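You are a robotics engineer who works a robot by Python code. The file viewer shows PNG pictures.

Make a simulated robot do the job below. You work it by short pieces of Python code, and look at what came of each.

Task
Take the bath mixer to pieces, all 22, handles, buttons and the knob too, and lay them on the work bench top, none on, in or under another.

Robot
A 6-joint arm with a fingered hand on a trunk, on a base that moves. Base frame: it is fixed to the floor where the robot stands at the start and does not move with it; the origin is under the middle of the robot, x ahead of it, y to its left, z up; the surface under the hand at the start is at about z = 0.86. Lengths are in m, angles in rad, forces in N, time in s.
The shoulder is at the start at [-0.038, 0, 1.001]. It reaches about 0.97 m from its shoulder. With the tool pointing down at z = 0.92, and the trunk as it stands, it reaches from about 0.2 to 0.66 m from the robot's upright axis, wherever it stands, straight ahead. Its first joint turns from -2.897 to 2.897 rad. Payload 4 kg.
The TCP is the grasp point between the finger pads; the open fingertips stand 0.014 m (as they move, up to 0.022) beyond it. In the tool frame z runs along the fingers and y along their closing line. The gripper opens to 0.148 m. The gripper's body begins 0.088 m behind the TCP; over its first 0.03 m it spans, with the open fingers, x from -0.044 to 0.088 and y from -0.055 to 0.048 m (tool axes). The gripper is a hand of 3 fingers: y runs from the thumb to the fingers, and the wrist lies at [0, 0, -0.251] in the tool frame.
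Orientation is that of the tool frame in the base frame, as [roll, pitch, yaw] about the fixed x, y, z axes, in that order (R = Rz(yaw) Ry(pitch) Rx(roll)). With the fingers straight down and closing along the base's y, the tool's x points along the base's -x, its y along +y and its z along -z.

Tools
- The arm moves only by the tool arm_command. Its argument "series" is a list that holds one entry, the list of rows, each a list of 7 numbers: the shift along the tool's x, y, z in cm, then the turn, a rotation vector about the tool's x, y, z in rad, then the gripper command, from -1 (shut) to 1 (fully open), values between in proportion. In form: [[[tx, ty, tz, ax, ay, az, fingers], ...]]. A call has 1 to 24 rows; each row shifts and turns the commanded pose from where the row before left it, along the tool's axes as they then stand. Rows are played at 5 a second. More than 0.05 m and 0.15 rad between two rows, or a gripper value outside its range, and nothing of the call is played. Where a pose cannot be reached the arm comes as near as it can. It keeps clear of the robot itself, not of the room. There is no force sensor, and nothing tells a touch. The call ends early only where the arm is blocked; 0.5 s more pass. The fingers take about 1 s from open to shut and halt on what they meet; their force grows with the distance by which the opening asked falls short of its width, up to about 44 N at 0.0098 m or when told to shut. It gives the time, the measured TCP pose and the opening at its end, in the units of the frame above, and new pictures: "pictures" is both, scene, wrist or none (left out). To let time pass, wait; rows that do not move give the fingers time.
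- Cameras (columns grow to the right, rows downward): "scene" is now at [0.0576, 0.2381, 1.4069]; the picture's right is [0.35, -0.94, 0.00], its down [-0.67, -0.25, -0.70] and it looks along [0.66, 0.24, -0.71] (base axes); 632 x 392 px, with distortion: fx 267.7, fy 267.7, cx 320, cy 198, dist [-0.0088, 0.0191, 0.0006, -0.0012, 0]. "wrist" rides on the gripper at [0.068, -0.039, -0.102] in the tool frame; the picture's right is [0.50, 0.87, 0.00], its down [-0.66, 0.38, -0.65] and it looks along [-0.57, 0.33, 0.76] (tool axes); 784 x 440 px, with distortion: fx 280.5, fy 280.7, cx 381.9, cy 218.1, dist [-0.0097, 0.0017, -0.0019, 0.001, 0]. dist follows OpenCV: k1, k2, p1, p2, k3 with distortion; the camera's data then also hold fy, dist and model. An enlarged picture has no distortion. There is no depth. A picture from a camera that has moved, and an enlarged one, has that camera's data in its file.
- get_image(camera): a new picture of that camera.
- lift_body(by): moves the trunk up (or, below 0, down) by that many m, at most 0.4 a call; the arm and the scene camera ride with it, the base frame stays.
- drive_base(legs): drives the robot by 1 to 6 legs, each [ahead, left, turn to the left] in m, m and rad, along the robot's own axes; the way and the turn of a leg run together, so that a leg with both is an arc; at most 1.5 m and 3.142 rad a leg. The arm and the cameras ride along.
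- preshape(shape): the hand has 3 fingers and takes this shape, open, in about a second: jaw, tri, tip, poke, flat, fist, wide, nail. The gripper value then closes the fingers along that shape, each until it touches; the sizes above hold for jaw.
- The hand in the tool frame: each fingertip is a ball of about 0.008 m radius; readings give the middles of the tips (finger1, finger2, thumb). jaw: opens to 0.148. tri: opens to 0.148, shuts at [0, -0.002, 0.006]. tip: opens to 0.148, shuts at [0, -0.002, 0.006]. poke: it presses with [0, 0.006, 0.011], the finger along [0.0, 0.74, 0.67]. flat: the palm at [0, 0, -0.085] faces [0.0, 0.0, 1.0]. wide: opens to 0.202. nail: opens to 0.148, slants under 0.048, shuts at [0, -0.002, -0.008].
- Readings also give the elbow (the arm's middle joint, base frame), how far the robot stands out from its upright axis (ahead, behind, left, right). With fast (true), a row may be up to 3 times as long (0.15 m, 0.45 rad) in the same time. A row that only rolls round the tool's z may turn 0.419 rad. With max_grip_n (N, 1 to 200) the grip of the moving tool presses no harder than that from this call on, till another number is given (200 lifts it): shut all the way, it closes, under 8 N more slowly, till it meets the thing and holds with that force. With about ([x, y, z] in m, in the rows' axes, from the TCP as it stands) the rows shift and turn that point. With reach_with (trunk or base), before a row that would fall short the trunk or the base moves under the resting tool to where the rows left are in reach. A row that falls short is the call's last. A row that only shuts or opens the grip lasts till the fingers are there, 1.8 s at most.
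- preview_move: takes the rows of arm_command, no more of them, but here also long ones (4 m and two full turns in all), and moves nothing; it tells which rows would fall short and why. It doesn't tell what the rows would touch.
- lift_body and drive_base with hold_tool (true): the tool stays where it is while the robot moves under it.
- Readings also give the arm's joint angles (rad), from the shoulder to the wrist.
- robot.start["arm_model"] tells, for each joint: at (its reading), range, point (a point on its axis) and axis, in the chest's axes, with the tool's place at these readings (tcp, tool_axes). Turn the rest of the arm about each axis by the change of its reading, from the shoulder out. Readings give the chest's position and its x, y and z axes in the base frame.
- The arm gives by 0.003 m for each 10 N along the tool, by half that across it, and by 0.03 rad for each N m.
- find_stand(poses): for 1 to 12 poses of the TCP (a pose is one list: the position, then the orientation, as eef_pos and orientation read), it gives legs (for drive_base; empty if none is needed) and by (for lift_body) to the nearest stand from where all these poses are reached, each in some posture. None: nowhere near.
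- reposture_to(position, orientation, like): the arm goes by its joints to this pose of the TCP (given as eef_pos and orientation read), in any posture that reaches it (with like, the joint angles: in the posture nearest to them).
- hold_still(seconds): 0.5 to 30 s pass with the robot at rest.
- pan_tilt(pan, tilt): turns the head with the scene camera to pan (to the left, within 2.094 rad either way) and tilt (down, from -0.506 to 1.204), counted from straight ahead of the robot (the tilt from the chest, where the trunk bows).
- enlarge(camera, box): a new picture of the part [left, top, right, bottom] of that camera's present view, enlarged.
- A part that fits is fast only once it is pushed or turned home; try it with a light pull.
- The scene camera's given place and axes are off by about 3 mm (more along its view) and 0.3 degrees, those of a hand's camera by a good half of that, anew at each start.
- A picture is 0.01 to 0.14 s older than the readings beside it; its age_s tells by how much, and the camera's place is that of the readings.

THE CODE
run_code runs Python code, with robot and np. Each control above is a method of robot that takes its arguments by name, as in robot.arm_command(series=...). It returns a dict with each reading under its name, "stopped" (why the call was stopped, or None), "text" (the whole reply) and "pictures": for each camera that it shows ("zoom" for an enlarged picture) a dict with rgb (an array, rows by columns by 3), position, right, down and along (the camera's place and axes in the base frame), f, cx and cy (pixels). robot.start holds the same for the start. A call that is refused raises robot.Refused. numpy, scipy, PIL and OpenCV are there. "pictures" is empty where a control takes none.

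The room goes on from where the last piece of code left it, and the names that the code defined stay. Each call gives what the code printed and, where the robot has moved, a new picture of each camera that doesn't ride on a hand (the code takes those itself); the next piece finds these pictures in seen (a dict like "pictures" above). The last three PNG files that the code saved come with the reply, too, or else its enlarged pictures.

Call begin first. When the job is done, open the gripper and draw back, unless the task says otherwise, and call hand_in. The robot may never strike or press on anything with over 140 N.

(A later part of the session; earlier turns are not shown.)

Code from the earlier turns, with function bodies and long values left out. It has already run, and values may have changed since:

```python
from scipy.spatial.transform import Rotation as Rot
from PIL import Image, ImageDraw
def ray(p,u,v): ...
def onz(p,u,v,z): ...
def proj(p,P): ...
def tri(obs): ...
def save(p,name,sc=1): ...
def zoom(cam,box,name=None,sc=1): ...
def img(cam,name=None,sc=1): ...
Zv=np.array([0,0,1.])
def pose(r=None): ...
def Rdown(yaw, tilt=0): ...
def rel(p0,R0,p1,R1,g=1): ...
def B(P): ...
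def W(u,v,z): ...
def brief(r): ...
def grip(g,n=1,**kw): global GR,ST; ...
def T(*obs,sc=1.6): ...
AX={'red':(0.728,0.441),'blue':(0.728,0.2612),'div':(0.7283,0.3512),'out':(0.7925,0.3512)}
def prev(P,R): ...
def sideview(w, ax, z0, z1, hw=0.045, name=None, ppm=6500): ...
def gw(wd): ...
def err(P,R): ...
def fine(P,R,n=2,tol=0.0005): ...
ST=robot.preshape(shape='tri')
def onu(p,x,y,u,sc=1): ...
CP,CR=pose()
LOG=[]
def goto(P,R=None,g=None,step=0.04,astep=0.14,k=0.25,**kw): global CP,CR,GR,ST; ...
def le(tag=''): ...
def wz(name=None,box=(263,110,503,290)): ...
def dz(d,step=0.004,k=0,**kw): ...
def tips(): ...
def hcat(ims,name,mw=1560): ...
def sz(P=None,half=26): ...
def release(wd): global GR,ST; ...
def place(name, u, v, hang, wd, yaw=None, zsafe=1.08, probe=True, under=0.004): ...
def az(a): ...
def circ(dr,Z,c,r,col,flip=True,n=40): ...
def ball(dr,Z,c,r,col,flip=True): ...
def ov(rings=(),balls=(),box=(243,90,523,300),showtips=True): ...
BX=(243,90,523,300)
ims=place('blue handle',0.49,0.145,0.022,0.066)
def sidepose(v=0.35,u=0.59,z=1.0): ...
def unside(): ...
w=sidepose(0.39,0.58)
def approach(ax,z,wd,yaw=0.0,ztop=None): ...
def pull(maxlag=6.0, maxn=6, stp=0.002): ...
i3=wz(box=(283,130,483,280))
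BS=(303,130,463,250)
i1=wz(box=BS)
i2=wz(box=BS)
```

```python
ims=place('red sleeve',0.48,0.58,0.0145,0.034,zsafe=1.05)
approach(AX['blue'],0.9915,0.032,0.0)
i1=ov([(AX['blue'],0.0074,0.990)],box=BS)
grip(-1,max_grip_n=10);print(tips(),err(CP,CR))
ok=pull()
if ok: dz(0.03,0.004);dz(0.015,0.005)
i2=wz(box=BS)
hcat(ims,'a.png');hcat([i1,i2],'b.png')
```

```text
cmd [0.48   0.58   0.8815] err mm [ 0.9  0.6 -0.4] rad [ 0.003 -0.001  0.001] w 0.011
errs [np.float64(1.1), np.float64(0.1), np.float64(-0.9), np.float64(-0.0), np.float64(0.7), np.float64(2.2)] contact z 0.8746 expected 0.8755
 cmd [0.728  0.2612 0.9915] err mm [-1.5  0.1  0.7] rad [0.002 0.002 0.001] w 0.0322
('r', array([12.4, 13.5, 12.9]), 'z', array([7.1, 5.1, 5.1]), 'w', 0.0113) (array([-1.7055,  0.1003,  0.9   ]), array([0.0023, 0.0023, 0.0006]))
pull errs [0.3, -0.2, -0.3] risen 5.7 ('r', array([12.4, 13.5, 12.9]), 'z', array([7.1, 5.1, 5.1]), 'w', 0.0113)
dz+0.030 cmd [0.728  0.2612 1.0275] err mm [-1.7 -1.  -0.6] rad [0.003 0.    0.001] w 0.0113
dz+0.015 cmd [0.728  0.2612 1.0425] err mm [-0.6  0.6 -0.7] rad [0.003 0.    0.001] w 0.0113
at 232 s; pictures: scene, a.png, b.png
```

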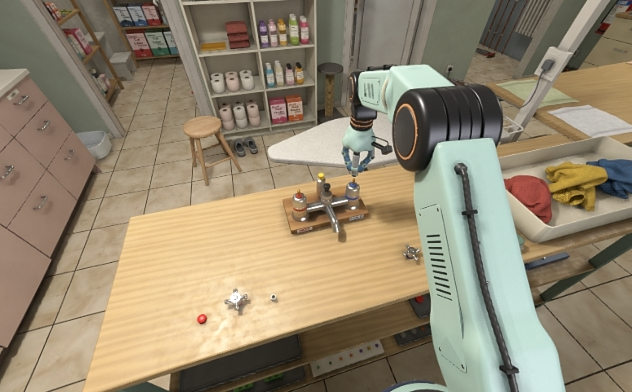

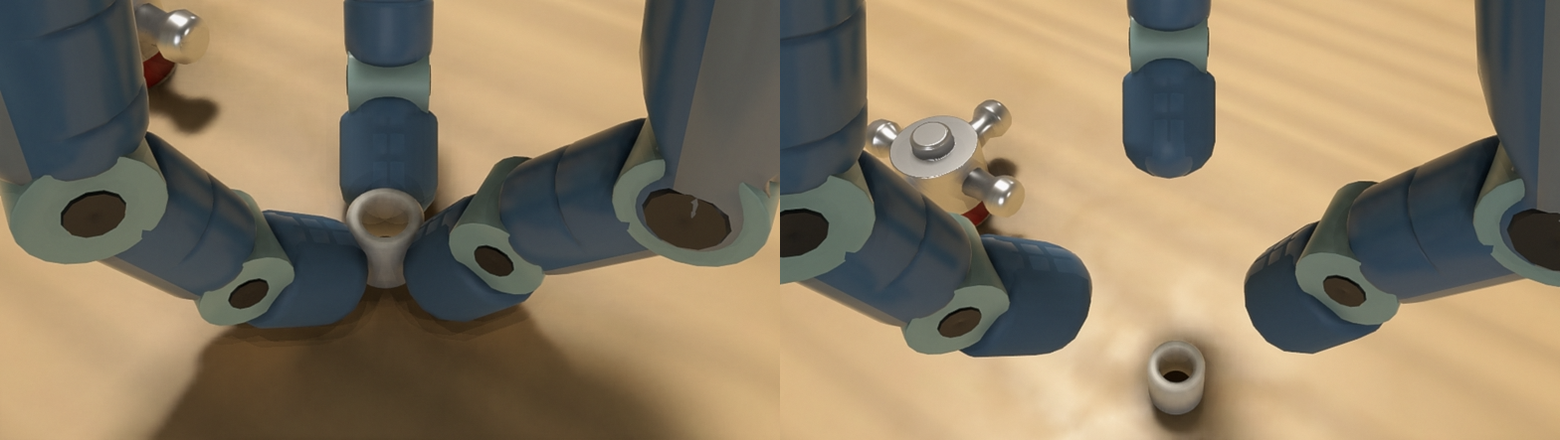

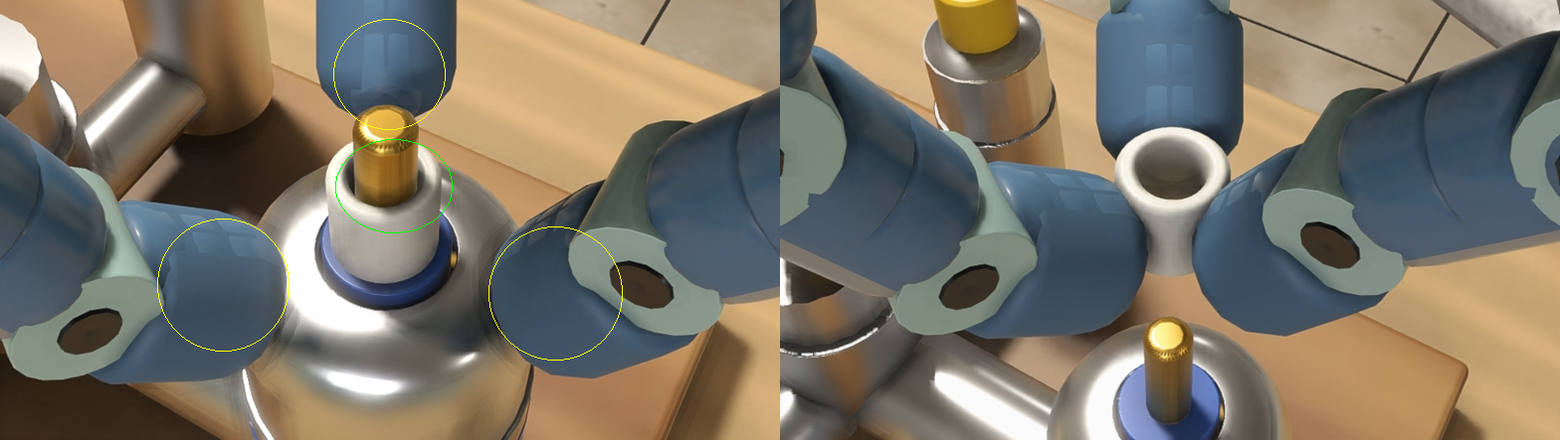

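```python
ims=place('blue sleeve',0.48,0.225,0.0145,0.034,zsafe=1.05)
approach(AX['div'],0.9975,0.04,0.0)
i1=ov([(AX['div'],0.011,0.995)],box=(283,130,483,280))
grip(-1,max_grip_n=12);print(tips(),err(CP,CR))
ok=pull()
i2=wz(box=(283,130,483,280))
hcat(ims,'a.png');hcat([i1,i2],'b.png')
```

```text
cmd [0.48   0.225  0.8815] err mm [-0.6 -0.5 -2. ] rad [-0.005 -0.003 -0.001] w 0.0116
errs [np.float64(-1.2), np.float64(-0.2), np.float64(0.5), np.float64(-0.0), np.float64(1.3), np.float64(2.6)] contact z 0.8748 expected 0.8755
 cmd [0.7283 0.3512 0.9975] err mm [-0.3  0.5 -0.8] rad [ 0.004 -0.004 -0.004] w 0.0395
('r', array([17.6, 16. , 14.7]), 'z', array([4.7, 5.8, 5.8]), 'w', 0.016) (array([-0.4304,  0.5192, -1.2   ]), array([ 0.0041, -0.0035, -0.0044]))
pull errs [-1.2, -2.7, -4.2, -1.3] risen 6.7 ('r', array([19.1, 16.3, 14.7]), 'z', array([5.4, 5.8, 5.8]), 'w', 0.0161)
at 254 s; pictures: scene, a.png, b.png
```

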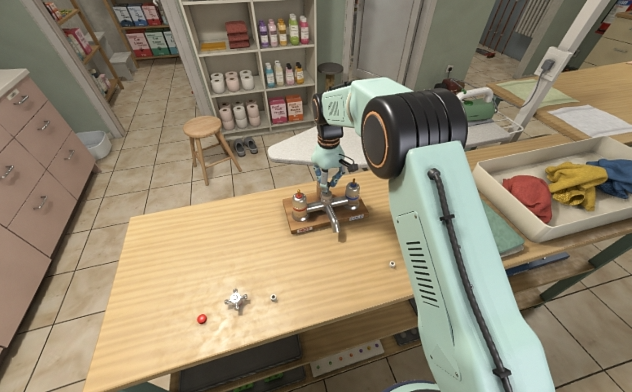

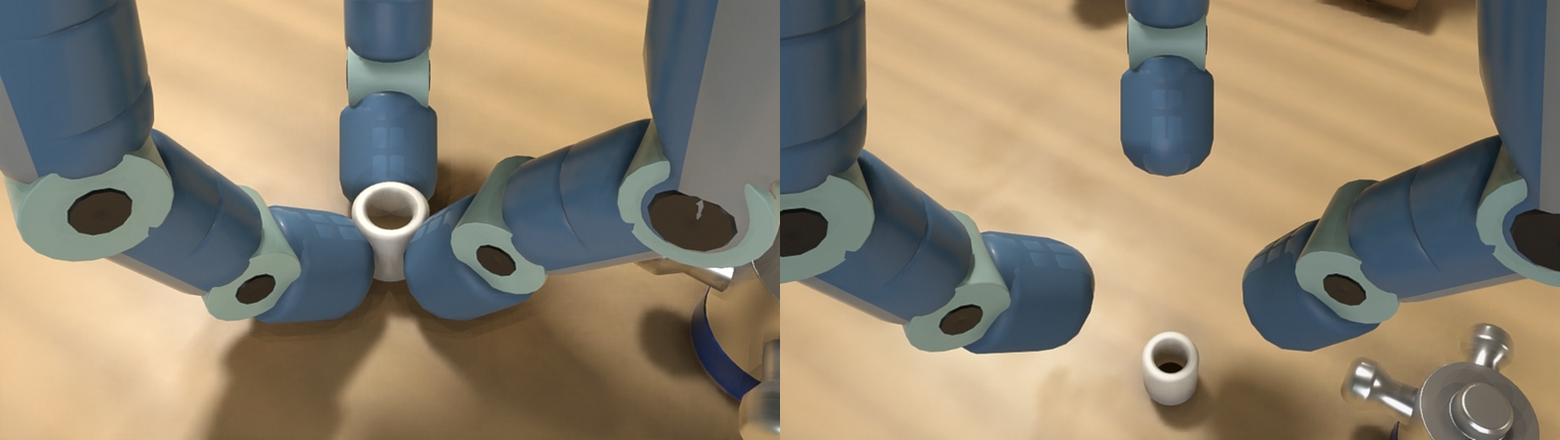

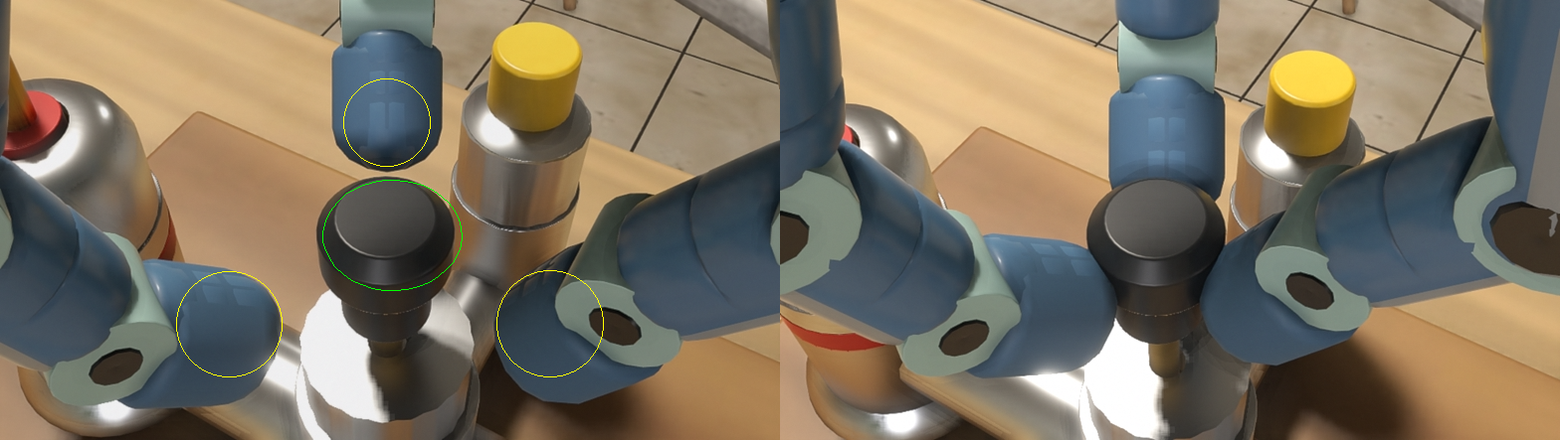

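```python
def liftchk(total,stp=0.006):
    es=[];n=int(round(total/stp))
    for i in range(n):
        goto(CP+Zv*stp,CR,step=0.003,k=0); e=LOG[-1][1][2]; es.append(round(float(e),1))
        if e<-3.5: print('lag',es);return False
    print('lift errs',es,tips()); return True
BM=(283,130,483,280)
ok=liftchk(0.024)
if ok: dz(0.02,0.006)
hcat([wz(box=BM),sz(CP-Zv*0.03,30)],'a.png')
```

```text
lift errs [-0.3, -0.8, -1.0, -1.0] ('r', array([19.1, 15.6, 14.7]), 'z', array([5.4, 6. , 5.8]), 'w', 0.0162)
dz+0.020 cmd [0.7283 0.3512 1.0495] err mm [-1.7 -1.4  0.3] rad [ 0.004 -0.004 -0.004] w 0.0162
at 258 s; pictures: scene, a.png
```

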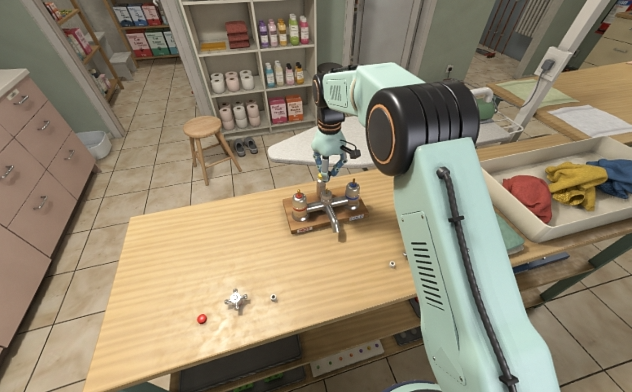

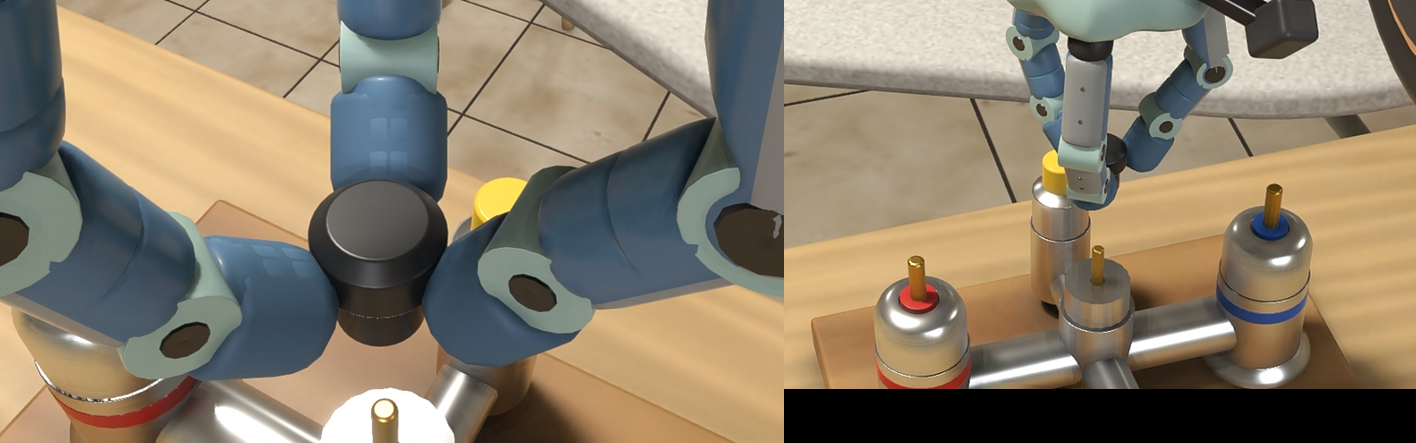

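```python
ims=place('knob',0.48,0.435,0.023,0.04,zsafe=1.05)
approach(AX['out'],0.987,0.036,-0.524)
i1=ov([(AX['out'],0.0094,0.986)],box=BM)
grip(-1,max_grip_n=12);print(tips(),err(CP,CR))
ok=pull()
i2=wz(box=BM)
hcat(ims,'a.png');hcat([i1,i2],'b.png');print(ST['joint angles'])
```

```text
cmd [0.48  0.435 0.89 ] err mm [-0.4 -0.6 -0.4] rad [ 0.006  0.001 -0.003] w 0.0169
errs [np.float64(-0.3), np.float64(-0.1), np.float64(0.6), np.float64(0.3), np.float64(0.8), np.float64(0.7), np.float64(1.8)] contact z 0.8812 expected 0.8840
 cmd [0.7925 0.3512 0.987 ] err mm [0.4 0.7 1.4] rad [ 0.003 -0.004  0.   ] w 0.0356
('r', array([17.3, 12.2, 17.8]), 'z', array([5.2, 6. , 5.6]), 'w', 0.0159) (array([0.8233, 0.796 , 1.6   ]), array([ 0.0035, -0.0036,  0.0004]))
pull errs [-0.3, 0.1, 0.7] risen 6.7 ('r', array([16.2, 10.8, 16.9]), 'z', array([6.2, 5.3, 6.7]), 'w', 0.0152)
[-0.002, 1.025, 0.0, 0.719, 0.005, 1.309, -1.054]
at 281 s; pictures: scene, a.png, b.png
```

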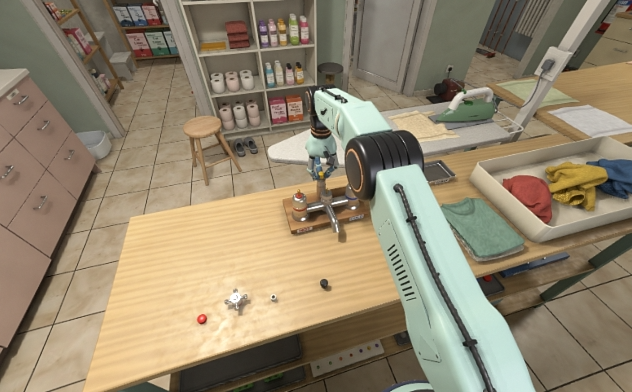

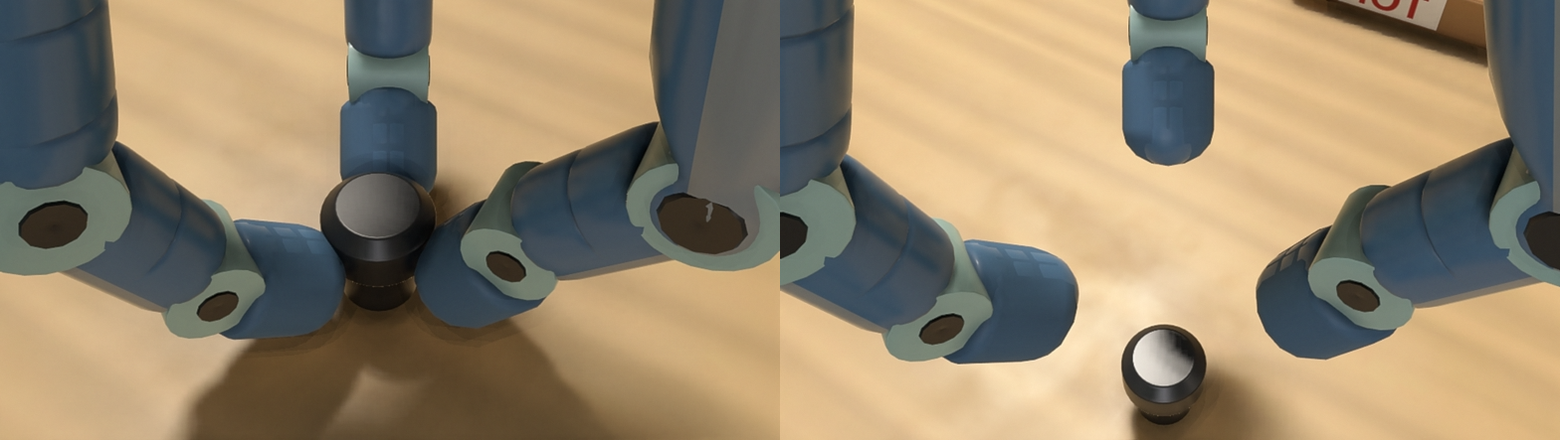

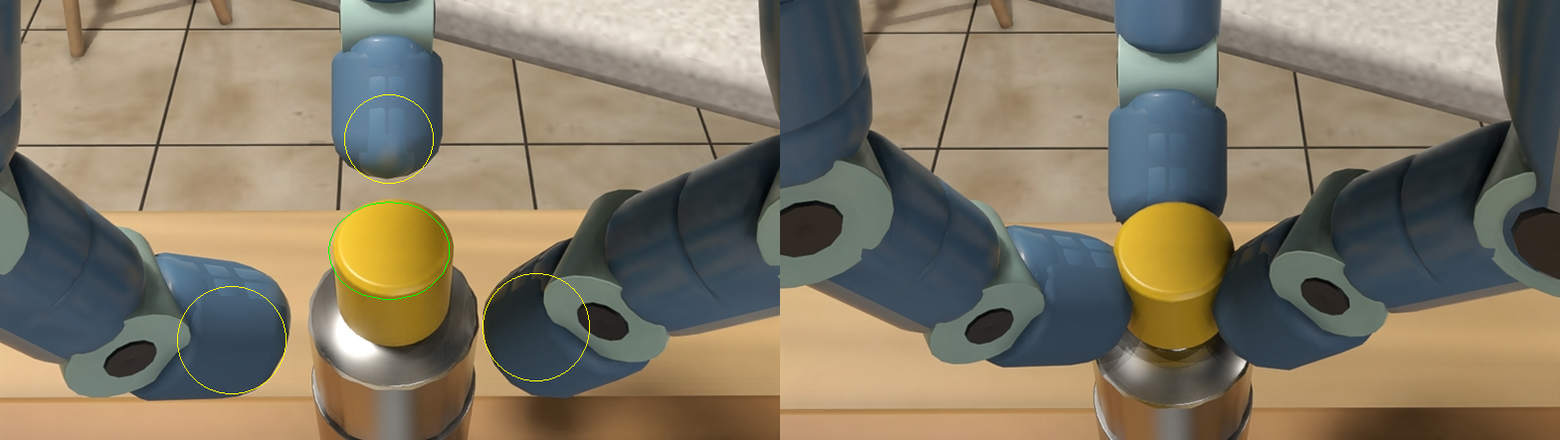

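```python
ok=liftchk(0.024)
if ok: dz(0.02,0.006)
hcat([wz(box=BM),sz(CP-Zv*0.03,30)],'a.png')
```

```text
lift errs [1.1, 0.9, 0.6, -0.6] ('r', array([14.6, 11.7, 17.3]), 'z', array([5.8, 5.1, 6.6]), 'w', 0.016)
dz+0.020 cmd [0.7925 0.3512 1.037 ] err mm [1.1 1.3 0.1] rad [ 0.003 -0.005  0.   ] w 0.0159
at 285 s; pictures: scene, a.png
```

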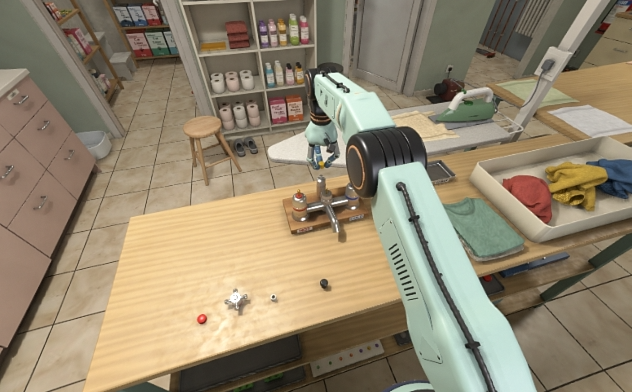

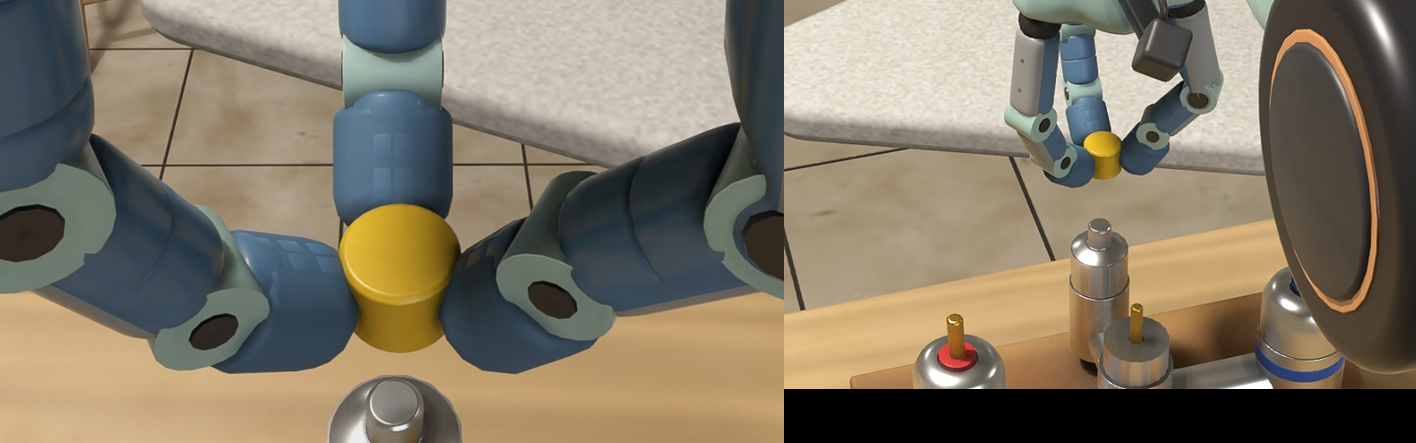

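```python
ims=place('yellow cap',0.48,0.30,0.0165,0.038,zsafe=1.05)
approach(AX['red'],0.963,0.064,-0.524)
i1=ov([(AX['red'],0.0225,0.96),(AX['red'],0.009,0.977)],box=BX)
grip(-1,max_grip_n=14);print(tips(),err(CP,CR))
ok=pull(maxlag=5)
i2=wz(box=BX)
hcat(ims,'a.png');hcat([i1,i2],'b.png');print(ST['joint angles'])
```

```text
cmd [0.48   0.3    0.8835] err mm [ 1.8  1.3 -0.1] rad [-0.003 -0.002  0.002] w 0.0154
errs [np.float64(1.1), np.float64(-0.5), np.float64(-2.3), np.float64(-0.7), np.float64(-0.9), np.float64(0.4), np.float64(1.6)] contact z 0.8746 expected 0.8775
 cmd [0.728 0.441 0.963] err mm [ 0.2 -1.1 -0.5] rad [ 0.003  0.002 -0.002] w 0.0637
('r', array([28.4, 26.8, 27.9]), 'z', array([6.5, 6.3, 6.3]), 'w', 0.0409) (array([ 0.1637, -1.0181, -0.6   ]), array([ 0.0026,  0.0021, -0.0016]))
pull errs [0.7, -0.3, 0.6] risen 6.6 ('r', array([28.4, 27.1, 27.3]), 'z', array([6.5, 5.2, 5.6]), 'w', 0.0413)
[-0.143, 0.831, 0.0, 1.187, -0.01, 1.044, -0.908]
at 309 s; pictures: scene, a.png, b.png
```

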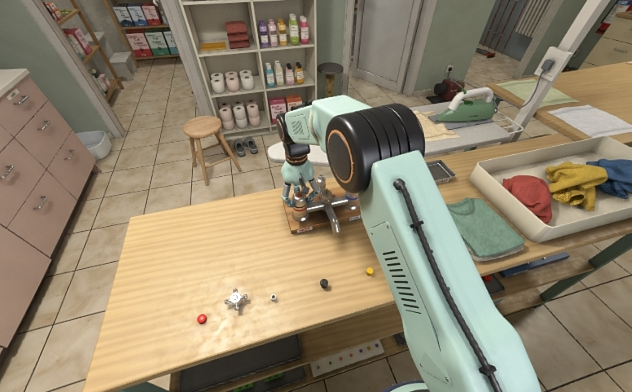

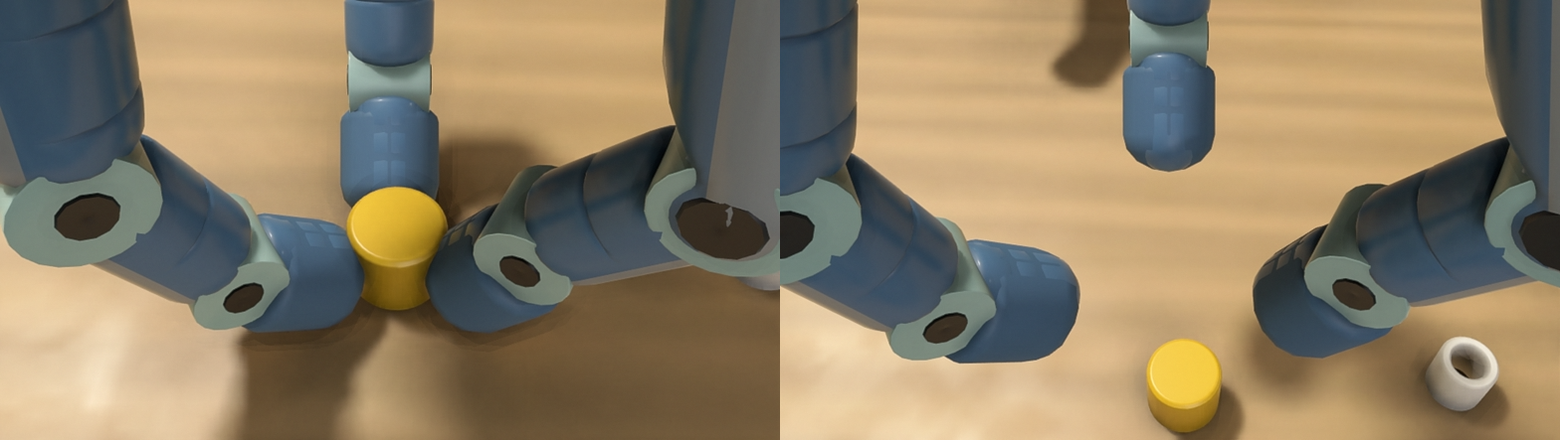

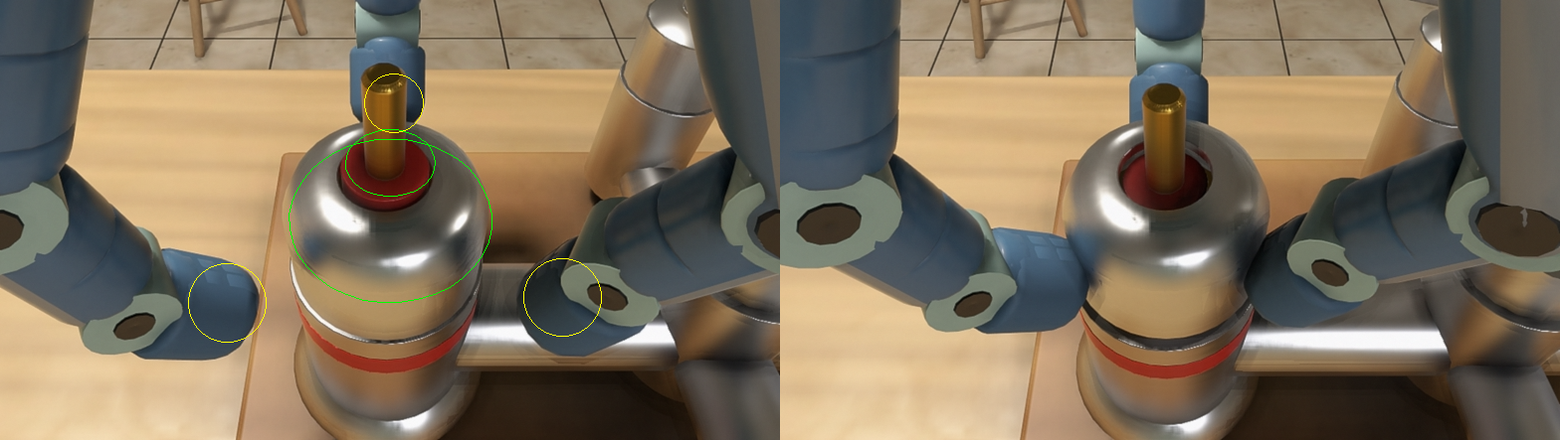

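```python
ok=liftchk(0.04,0.01)
if ok: dz(0.035,0.006)
hcat([wz(box=BX),sz(CP-Zv*0.055,34)],'a.png')
```

```text
lift errs [-1.6, 0.1, 0.8, 0.2] ('r', array([28.1, 26.6, 27.3]), 'z', array([5.8, 5.2, 5.6]), 'w', 0.0413)
dz+0.035 cmd [0.728 0.441 1.044] err mm [-0.8 -0.2 -0.2] rad [ 0.003  0.002 -0.002] w 0.0413
at 315 s; pictures: scene, a.png
```

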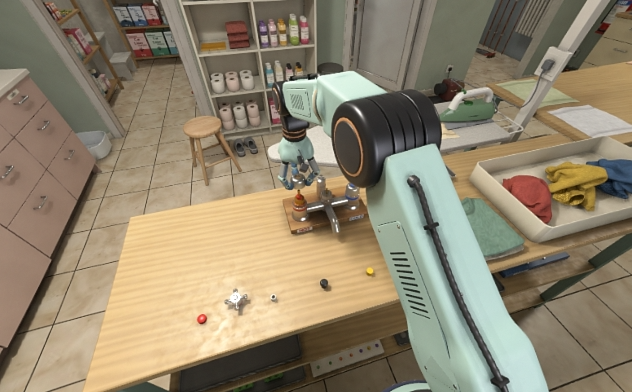

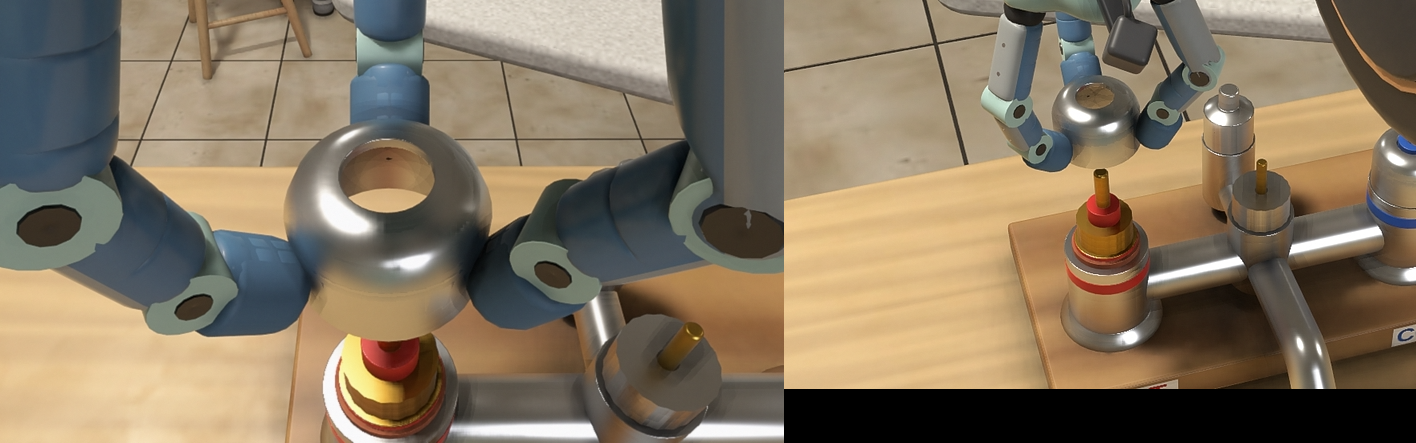

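```python
ims=place('red shroud',0.585,0.74,0.019,0.064,zsafe=1.05)
approach(AX['blue'],0.963,0.064,-0.524)
grip(-1,max_grip_n=14);print(tips(),err(CP,CR))
ok=pull(maxlag=5)
if ok: ok=liftchk(0.04,0.01)
if ok: dz(0.035,0.006)
hcat([ims[1],wz(box=BX)],'a.png')
```

```text
cmd [0.585 0.74  0.886] err mm [-1.3  0.   0.1] rad [ 0.002  0.003 -0.002] w 0.0413
errs [np.float64(0.2), np.float64(0.4), np.float64(-0.2), np.float64(0.1), np.float64(-0.4), np.float64(0.1), np.float64(1.3)] contact z 0.8768 expected 0.8800
 cmd [0.728  0.2612 0.963 ] err mm [ 0.4 -0.1  0.6] rad [-0.002  0.005  0.   ] w 0.064
('r', array([28.7, 26.4, 28. ]), 'z', array([4.5, 6.7, 4.9]), 'w', 0.0414) (array([ 0.2912, -0.0518,  0.4   ]), array([-0.0018,  0.0051,  0.0004]))
pull errs [0.8, 0.1, -0.7] risen 5.3 ('r', array([28.9, 25.9, 28. ]), 'z', array([5.6, 5. , 4.9]), 'w', 0.0413)
lift errs [0.8, 0.8, 1.8, 1.0] ('r', array([28.9, 26.5, 28. ]), 'z', array([5.6, 4.6, 4.9]), 'w', 0.0415)
dz+0.035 cmd [0.728  0.2612 1.044 ] err mm [-0.2  0.5  0.7] rad [-0.002  0.005  0.   ] w 0.0415
at 345 s; pictures: scene, a.png
```

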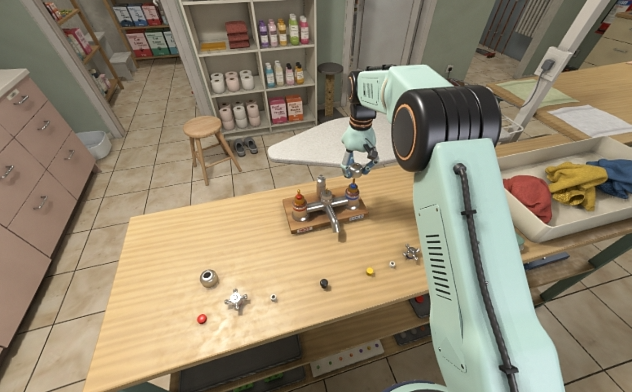

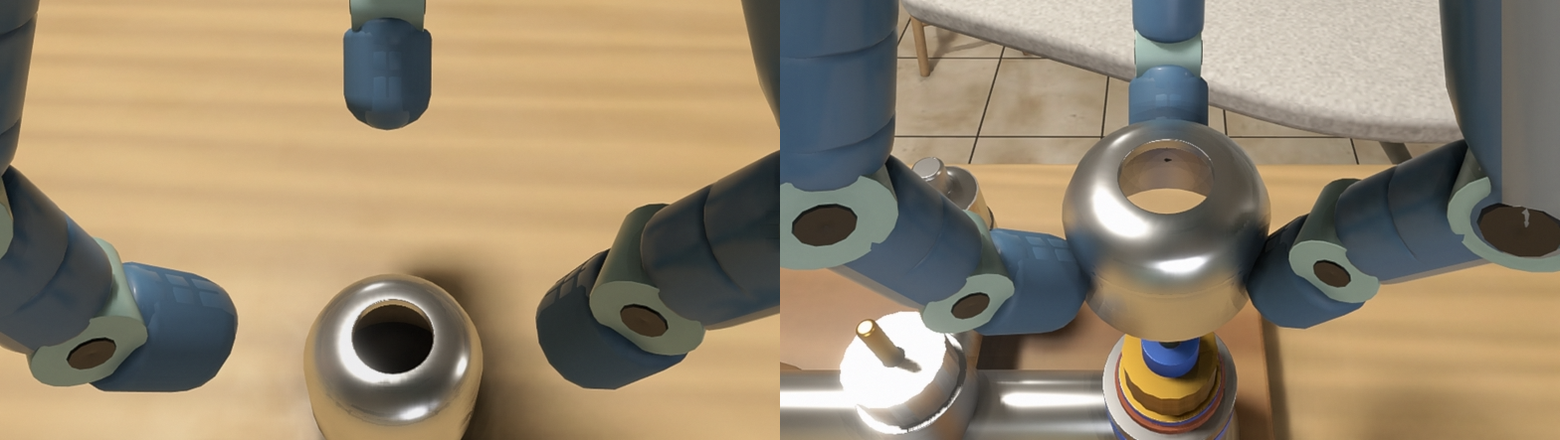

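```python
ims=place('blue shroud',0.585,0.07,0.017,0.064,zsafe=1.05)
ims[1].save('c.png')
w=sidepose(0.40,0.58)
hcat([sideview(w,AX[k],0.925,1.005,0.03,ppm=8600) for k in('red','div','blue')],'a.png')
goto(W(0.60,0.46,0.99),Rdown(-0.75,0.36),step=0.02); w=img('wrist')
hcat([sideview(w,AX[k],0.90,0.995,0.03,ppm=8600) for k in('red','out','div')],'b.png');print(ST['joint angles'])
```

```text
cmd [0.585 0.07  0.884] err mm [ 1.6 -0.6  1.2] rad [-0.002  0.006 -0.001] w 0.0417
errs [np.float64(1.1), np.float64(-0.3), np.float64(0.0), np.float64(-0.1), np.float64(-0.1), np.float64(1.2), np.float64(2.6)] contact z 0.8763 expected 0.8780
view elev 20.8
view elev 20.7
view elev 18.7
view elev 25.1
view elev 18.9
view elev 22.6
[-0.26, 0.37, 0.0, 2.073, -0.401, 0.288, -0.204]
at 364 s; pictures: scene, c.png, a.png, b.png
```

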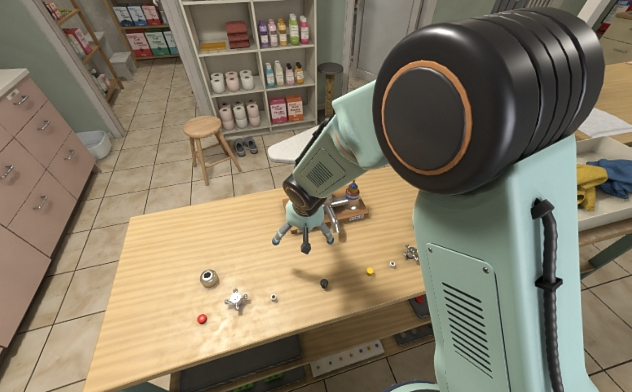

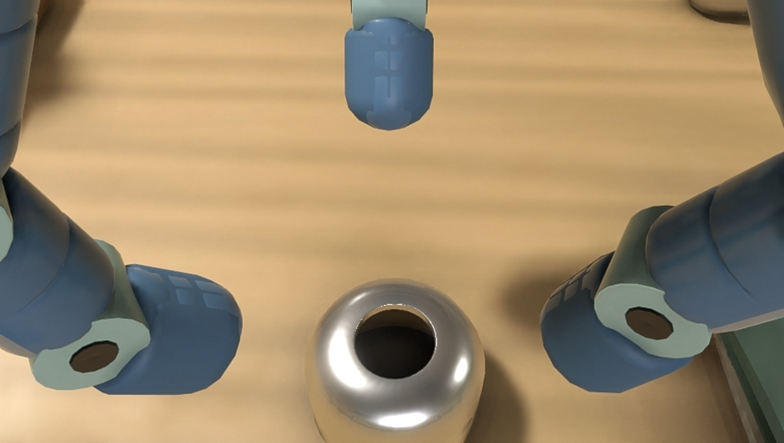

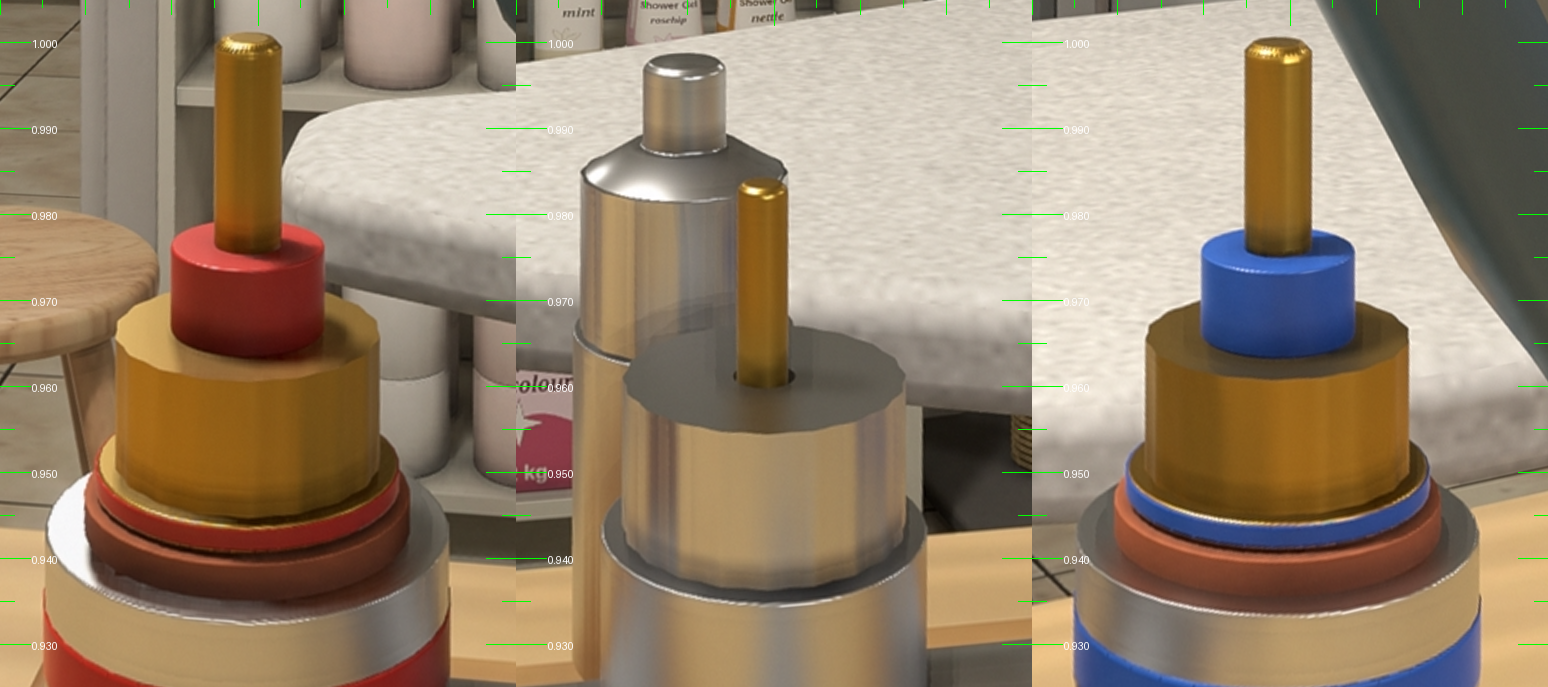

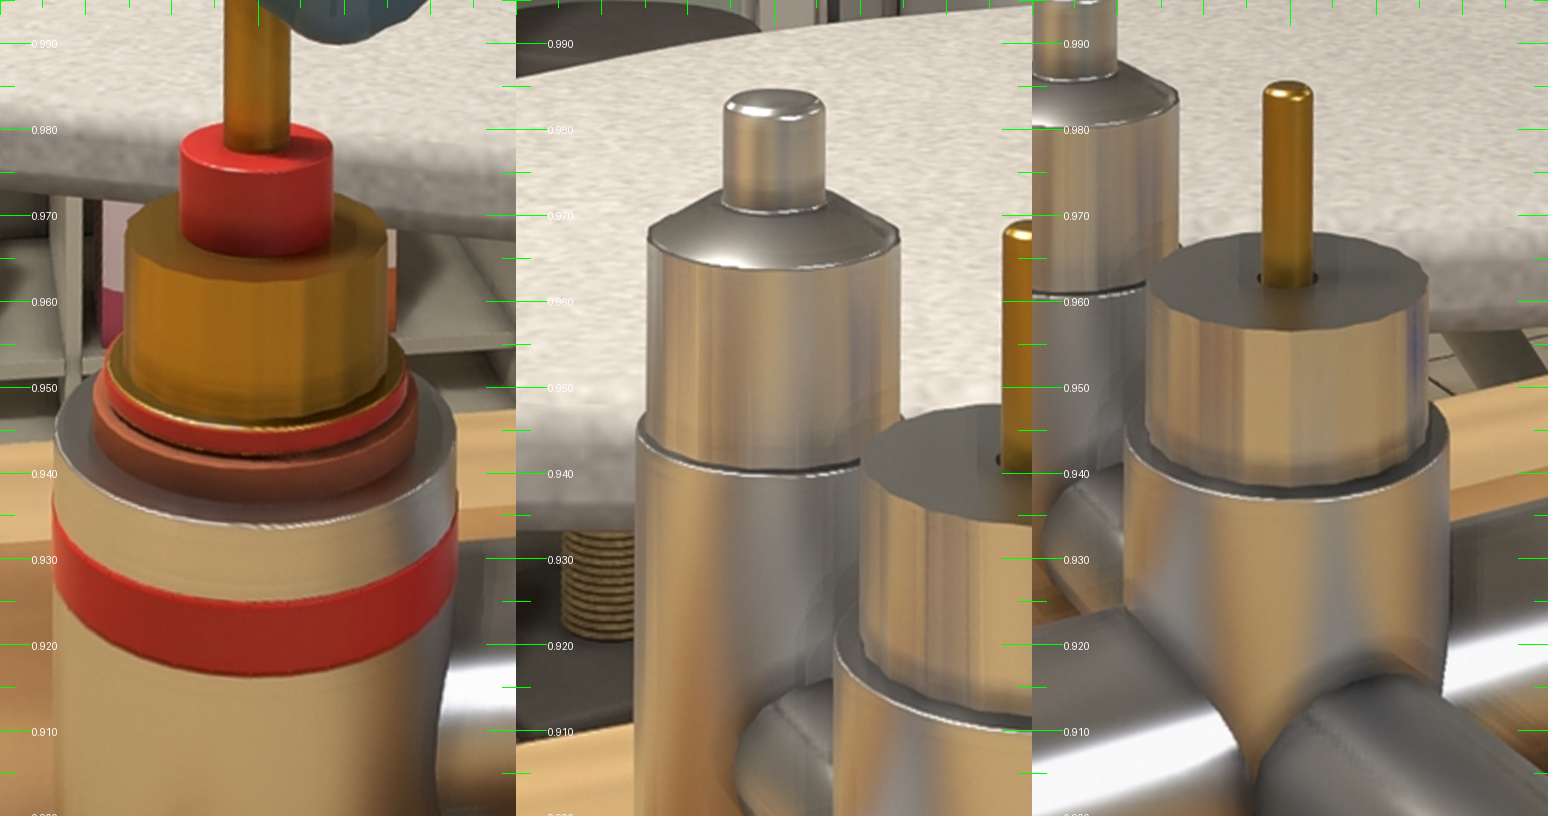

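```python
unside()
approach(AX['red'],0.9825,0.034,-0.524)
i1=ov([(AX['red'],0.009,0.977)],box=BM)
grip(-1,max_grip_n=10);print(tips(),err(CP,CR))
ok=pull(maxlag=4.0)
i2=wz(box=BM)
hcat([i1,i2],'a.png')
```

```text
cmd [0.728  0.441  0.9825] err mm [ 0.8  0.2 -0.5] rad [ 0.002  0.    -0.004] w 0.0335
('r', array([14.1, 13.8, 15.8]), 'z', array([6.3, 6.3, 6. ]), 'w', 0.0142) (array([ 0.6749,  0.6307, -0.4   ]), array([ 0.0019,  0.0003, -0.0036]))
pull errs [-1.2, -2.5, 0.5] risen 6.5 ('r', array([10.7,  9.1, 11.8]), 'z', array([5.1, 4.4, 3.9]), 'w', 0.0126)
at 373 s; pictures: scene, a.png
```

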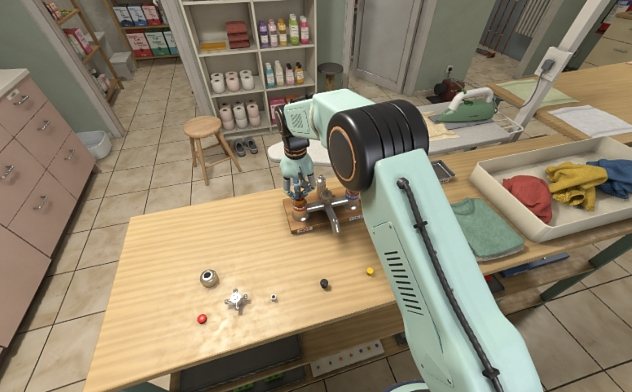

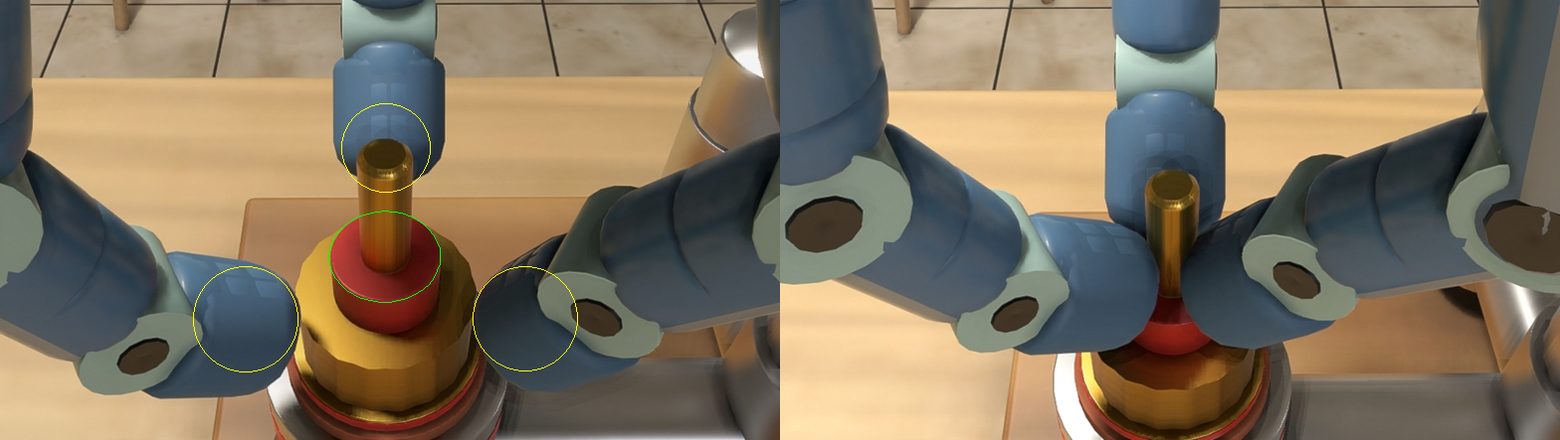

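```python
def yawof(R=None):
    R=R or CR
    a=(R*Rdown(-1.5).inv()).as_rotvec()[2]; return a-1.5
def turn(d,rise=0,astep=0.15,k=0):
    # turn about the upright by d (positive: anticlockwise from above), in parts under pi
    n=int(np.ceil(abs(d)/2.5))
    for i in range(n):
        ok=goto(CP+Zv*rise/n,Rot.from_rotvec(Zv*d/n)*CR,astep=astep,k=k)
        if not ok: return False
    return True
grip(gw(0.05),2)
goto(W(*AX['red'],1.0),CR,step=0.01)
turn(-2.5,astep=0.3,k=0.2); print(yawof(),ST['joint angles'])
R=Rdown(yawof())
goto(W(*AX['red'],0.98),R,step=0.01,k=0.3);goto(W(*AX['red'],0.967),R,step=0.005,k=0);le()
i1=ov([(AX['red'],0.009,0.977),(AX['red'],0.015,0.967)],box=BM)
grip(-1,max_grip_n=20);print(tips(),err(CP,CR))
i2=wz(box=BM)
turn(0.3,astep=0.075);le();print(tips())
i3=wz(box=BM)
turn(0.3,astep=0.075);le();print(tips())
i4=wz(box=BM)
hcat([i1,i2],'a.png');hcat([i3,i4],'b.png')
```

```text
-3.0256368428577 [-0.147, 0.796, 0.0, 1.159, -0.019, 1.107, 1.606]
 cmd [0.728 0.441 0.967] err mm [-0.2  0.6  0.6] rad [-0.005 -0.     0.001] w 0.0507
('r', array([20.2, 21. , 20. ]), 'z', array([5.5, 4.9, 5.6]), 'w', 0.0268) (array([-0.1802,  1.0415,  0.1   ]), array([-0.0028,  0.0003,  0.001 ]))
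 cmd [0.728 0.441 0.967] err mm [ 0.8  1.5 -1. ] rad [ 0.002 -0.001 -0.006] w 0.0275
('r', array([19.4, 21.2, 19.6]), 'z', array([4.9, 5.5, 4.7]), 'w', 0.0275)
 cmd [0.728 0.441 0.967] err mm [-1.5 -0.1  0.1] rad [0.004 0.004 0.   ] w 0.0276
('r', array([21.7, 19. , 19.6]), 'z', array([5.4, 4.2, 4.7]), 'w', 0.0276)
at 383 s; pictures: scene, a.png, b.png
```

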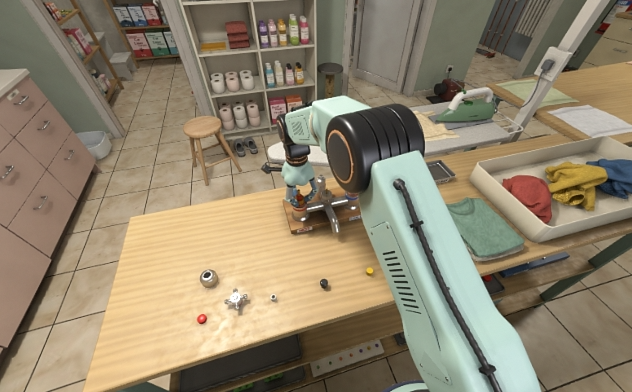

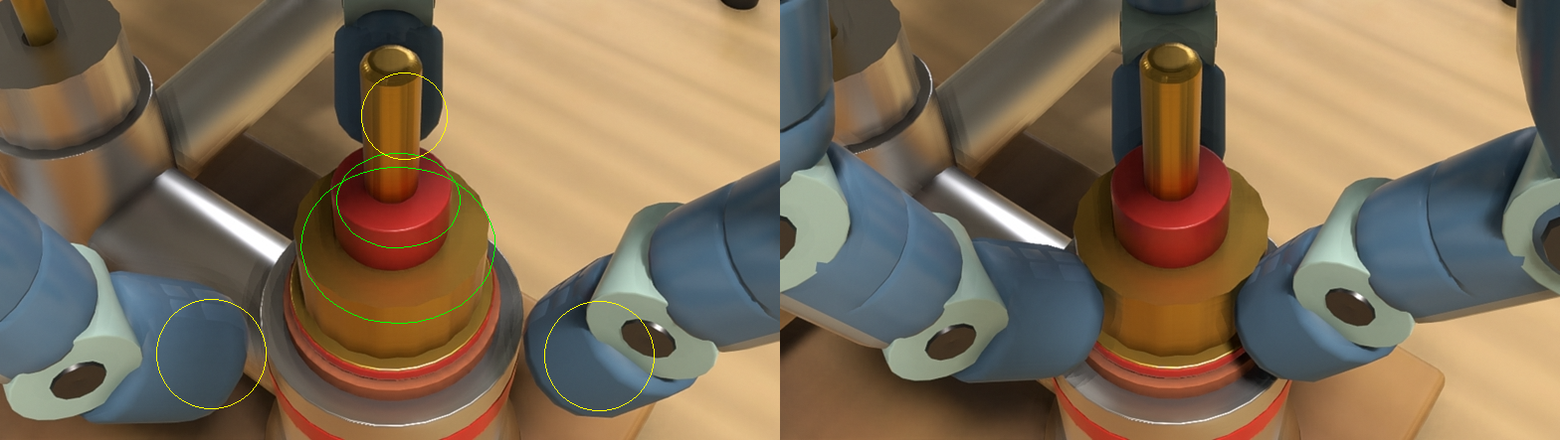

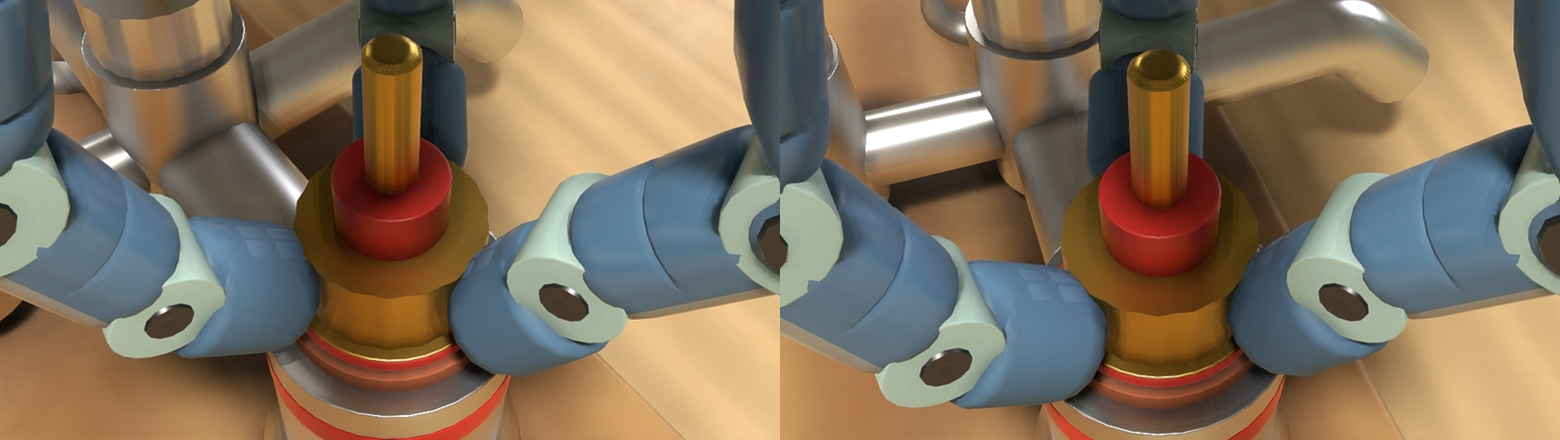

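```python
z0=CP[2]
dz(0.003,0.0015)
if LOG[-1][1][2]<-1.5:
    dz(-0.002,0.0015)
    ims=[]
    for i in range(4):
        turn(0.5,astep=0.125);le('turn %.2f'%yawof());print(tips())
        ims.append(wz(box=BM))
    hcat(ims[:2],'a.png');hcat(ims[2:],'b.png')
else: wz('a.png',box=BM)
```

```text
dz+0.003 cmd [0.728 0.441 0.97 ] err mm [-1.3 -0.  -2.4] rad [ 0.002 -0.001  0.005] w 0.0273
dz-0.002 cmd [0.728 0.441 0.968] err mm [-1.   0.5 -0.3] rad [ 0.001 -0.003  0.005] w 0.0277
turn -1.93 cmd [0.728 0.441 0.968] err mm [-1.7  1.8 -1.7] rad [0.002 0.001 0.007] w 0.0276
('r', array([19.9, 21.2, 19. ]), 'z', array([4.7, 5.1, 5.1]), 'w', 0.0276)
turn -1.43 cmd [0.728 0.441 0.968] err mm [-2.1  1.4 -1.6] rad [-0.001  0.001  0.005] w 0.0274
('r', array([19.9, 21.4, 19. ]), 'z', array([4.7, 4.3, 5.1]), 'w', 0.0274)
turn -0.93 cmd [0.728 0.441 0.968] err mm [-0.6  0.4 -0.8] rad [ 0.    -0.     0.007] w 0.0274
('r', array([21.3, 19. , 19. ]), 'z', array([5.3, 5.2, 5.1]), 'w', 0.0274)
turn -0.43 cmd [0.728 0.441 0.968] err mm [-0.1  0.1 -0.7] rad [-0.002  0.002  0.004] w 0.0274
('r', array([21.3, 19. , 19. ]), 'z', array([5.3, 5.2, 5.1]), 'w', 0.0274)
at 390 s; pictures: scene, a.png, b.png
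```

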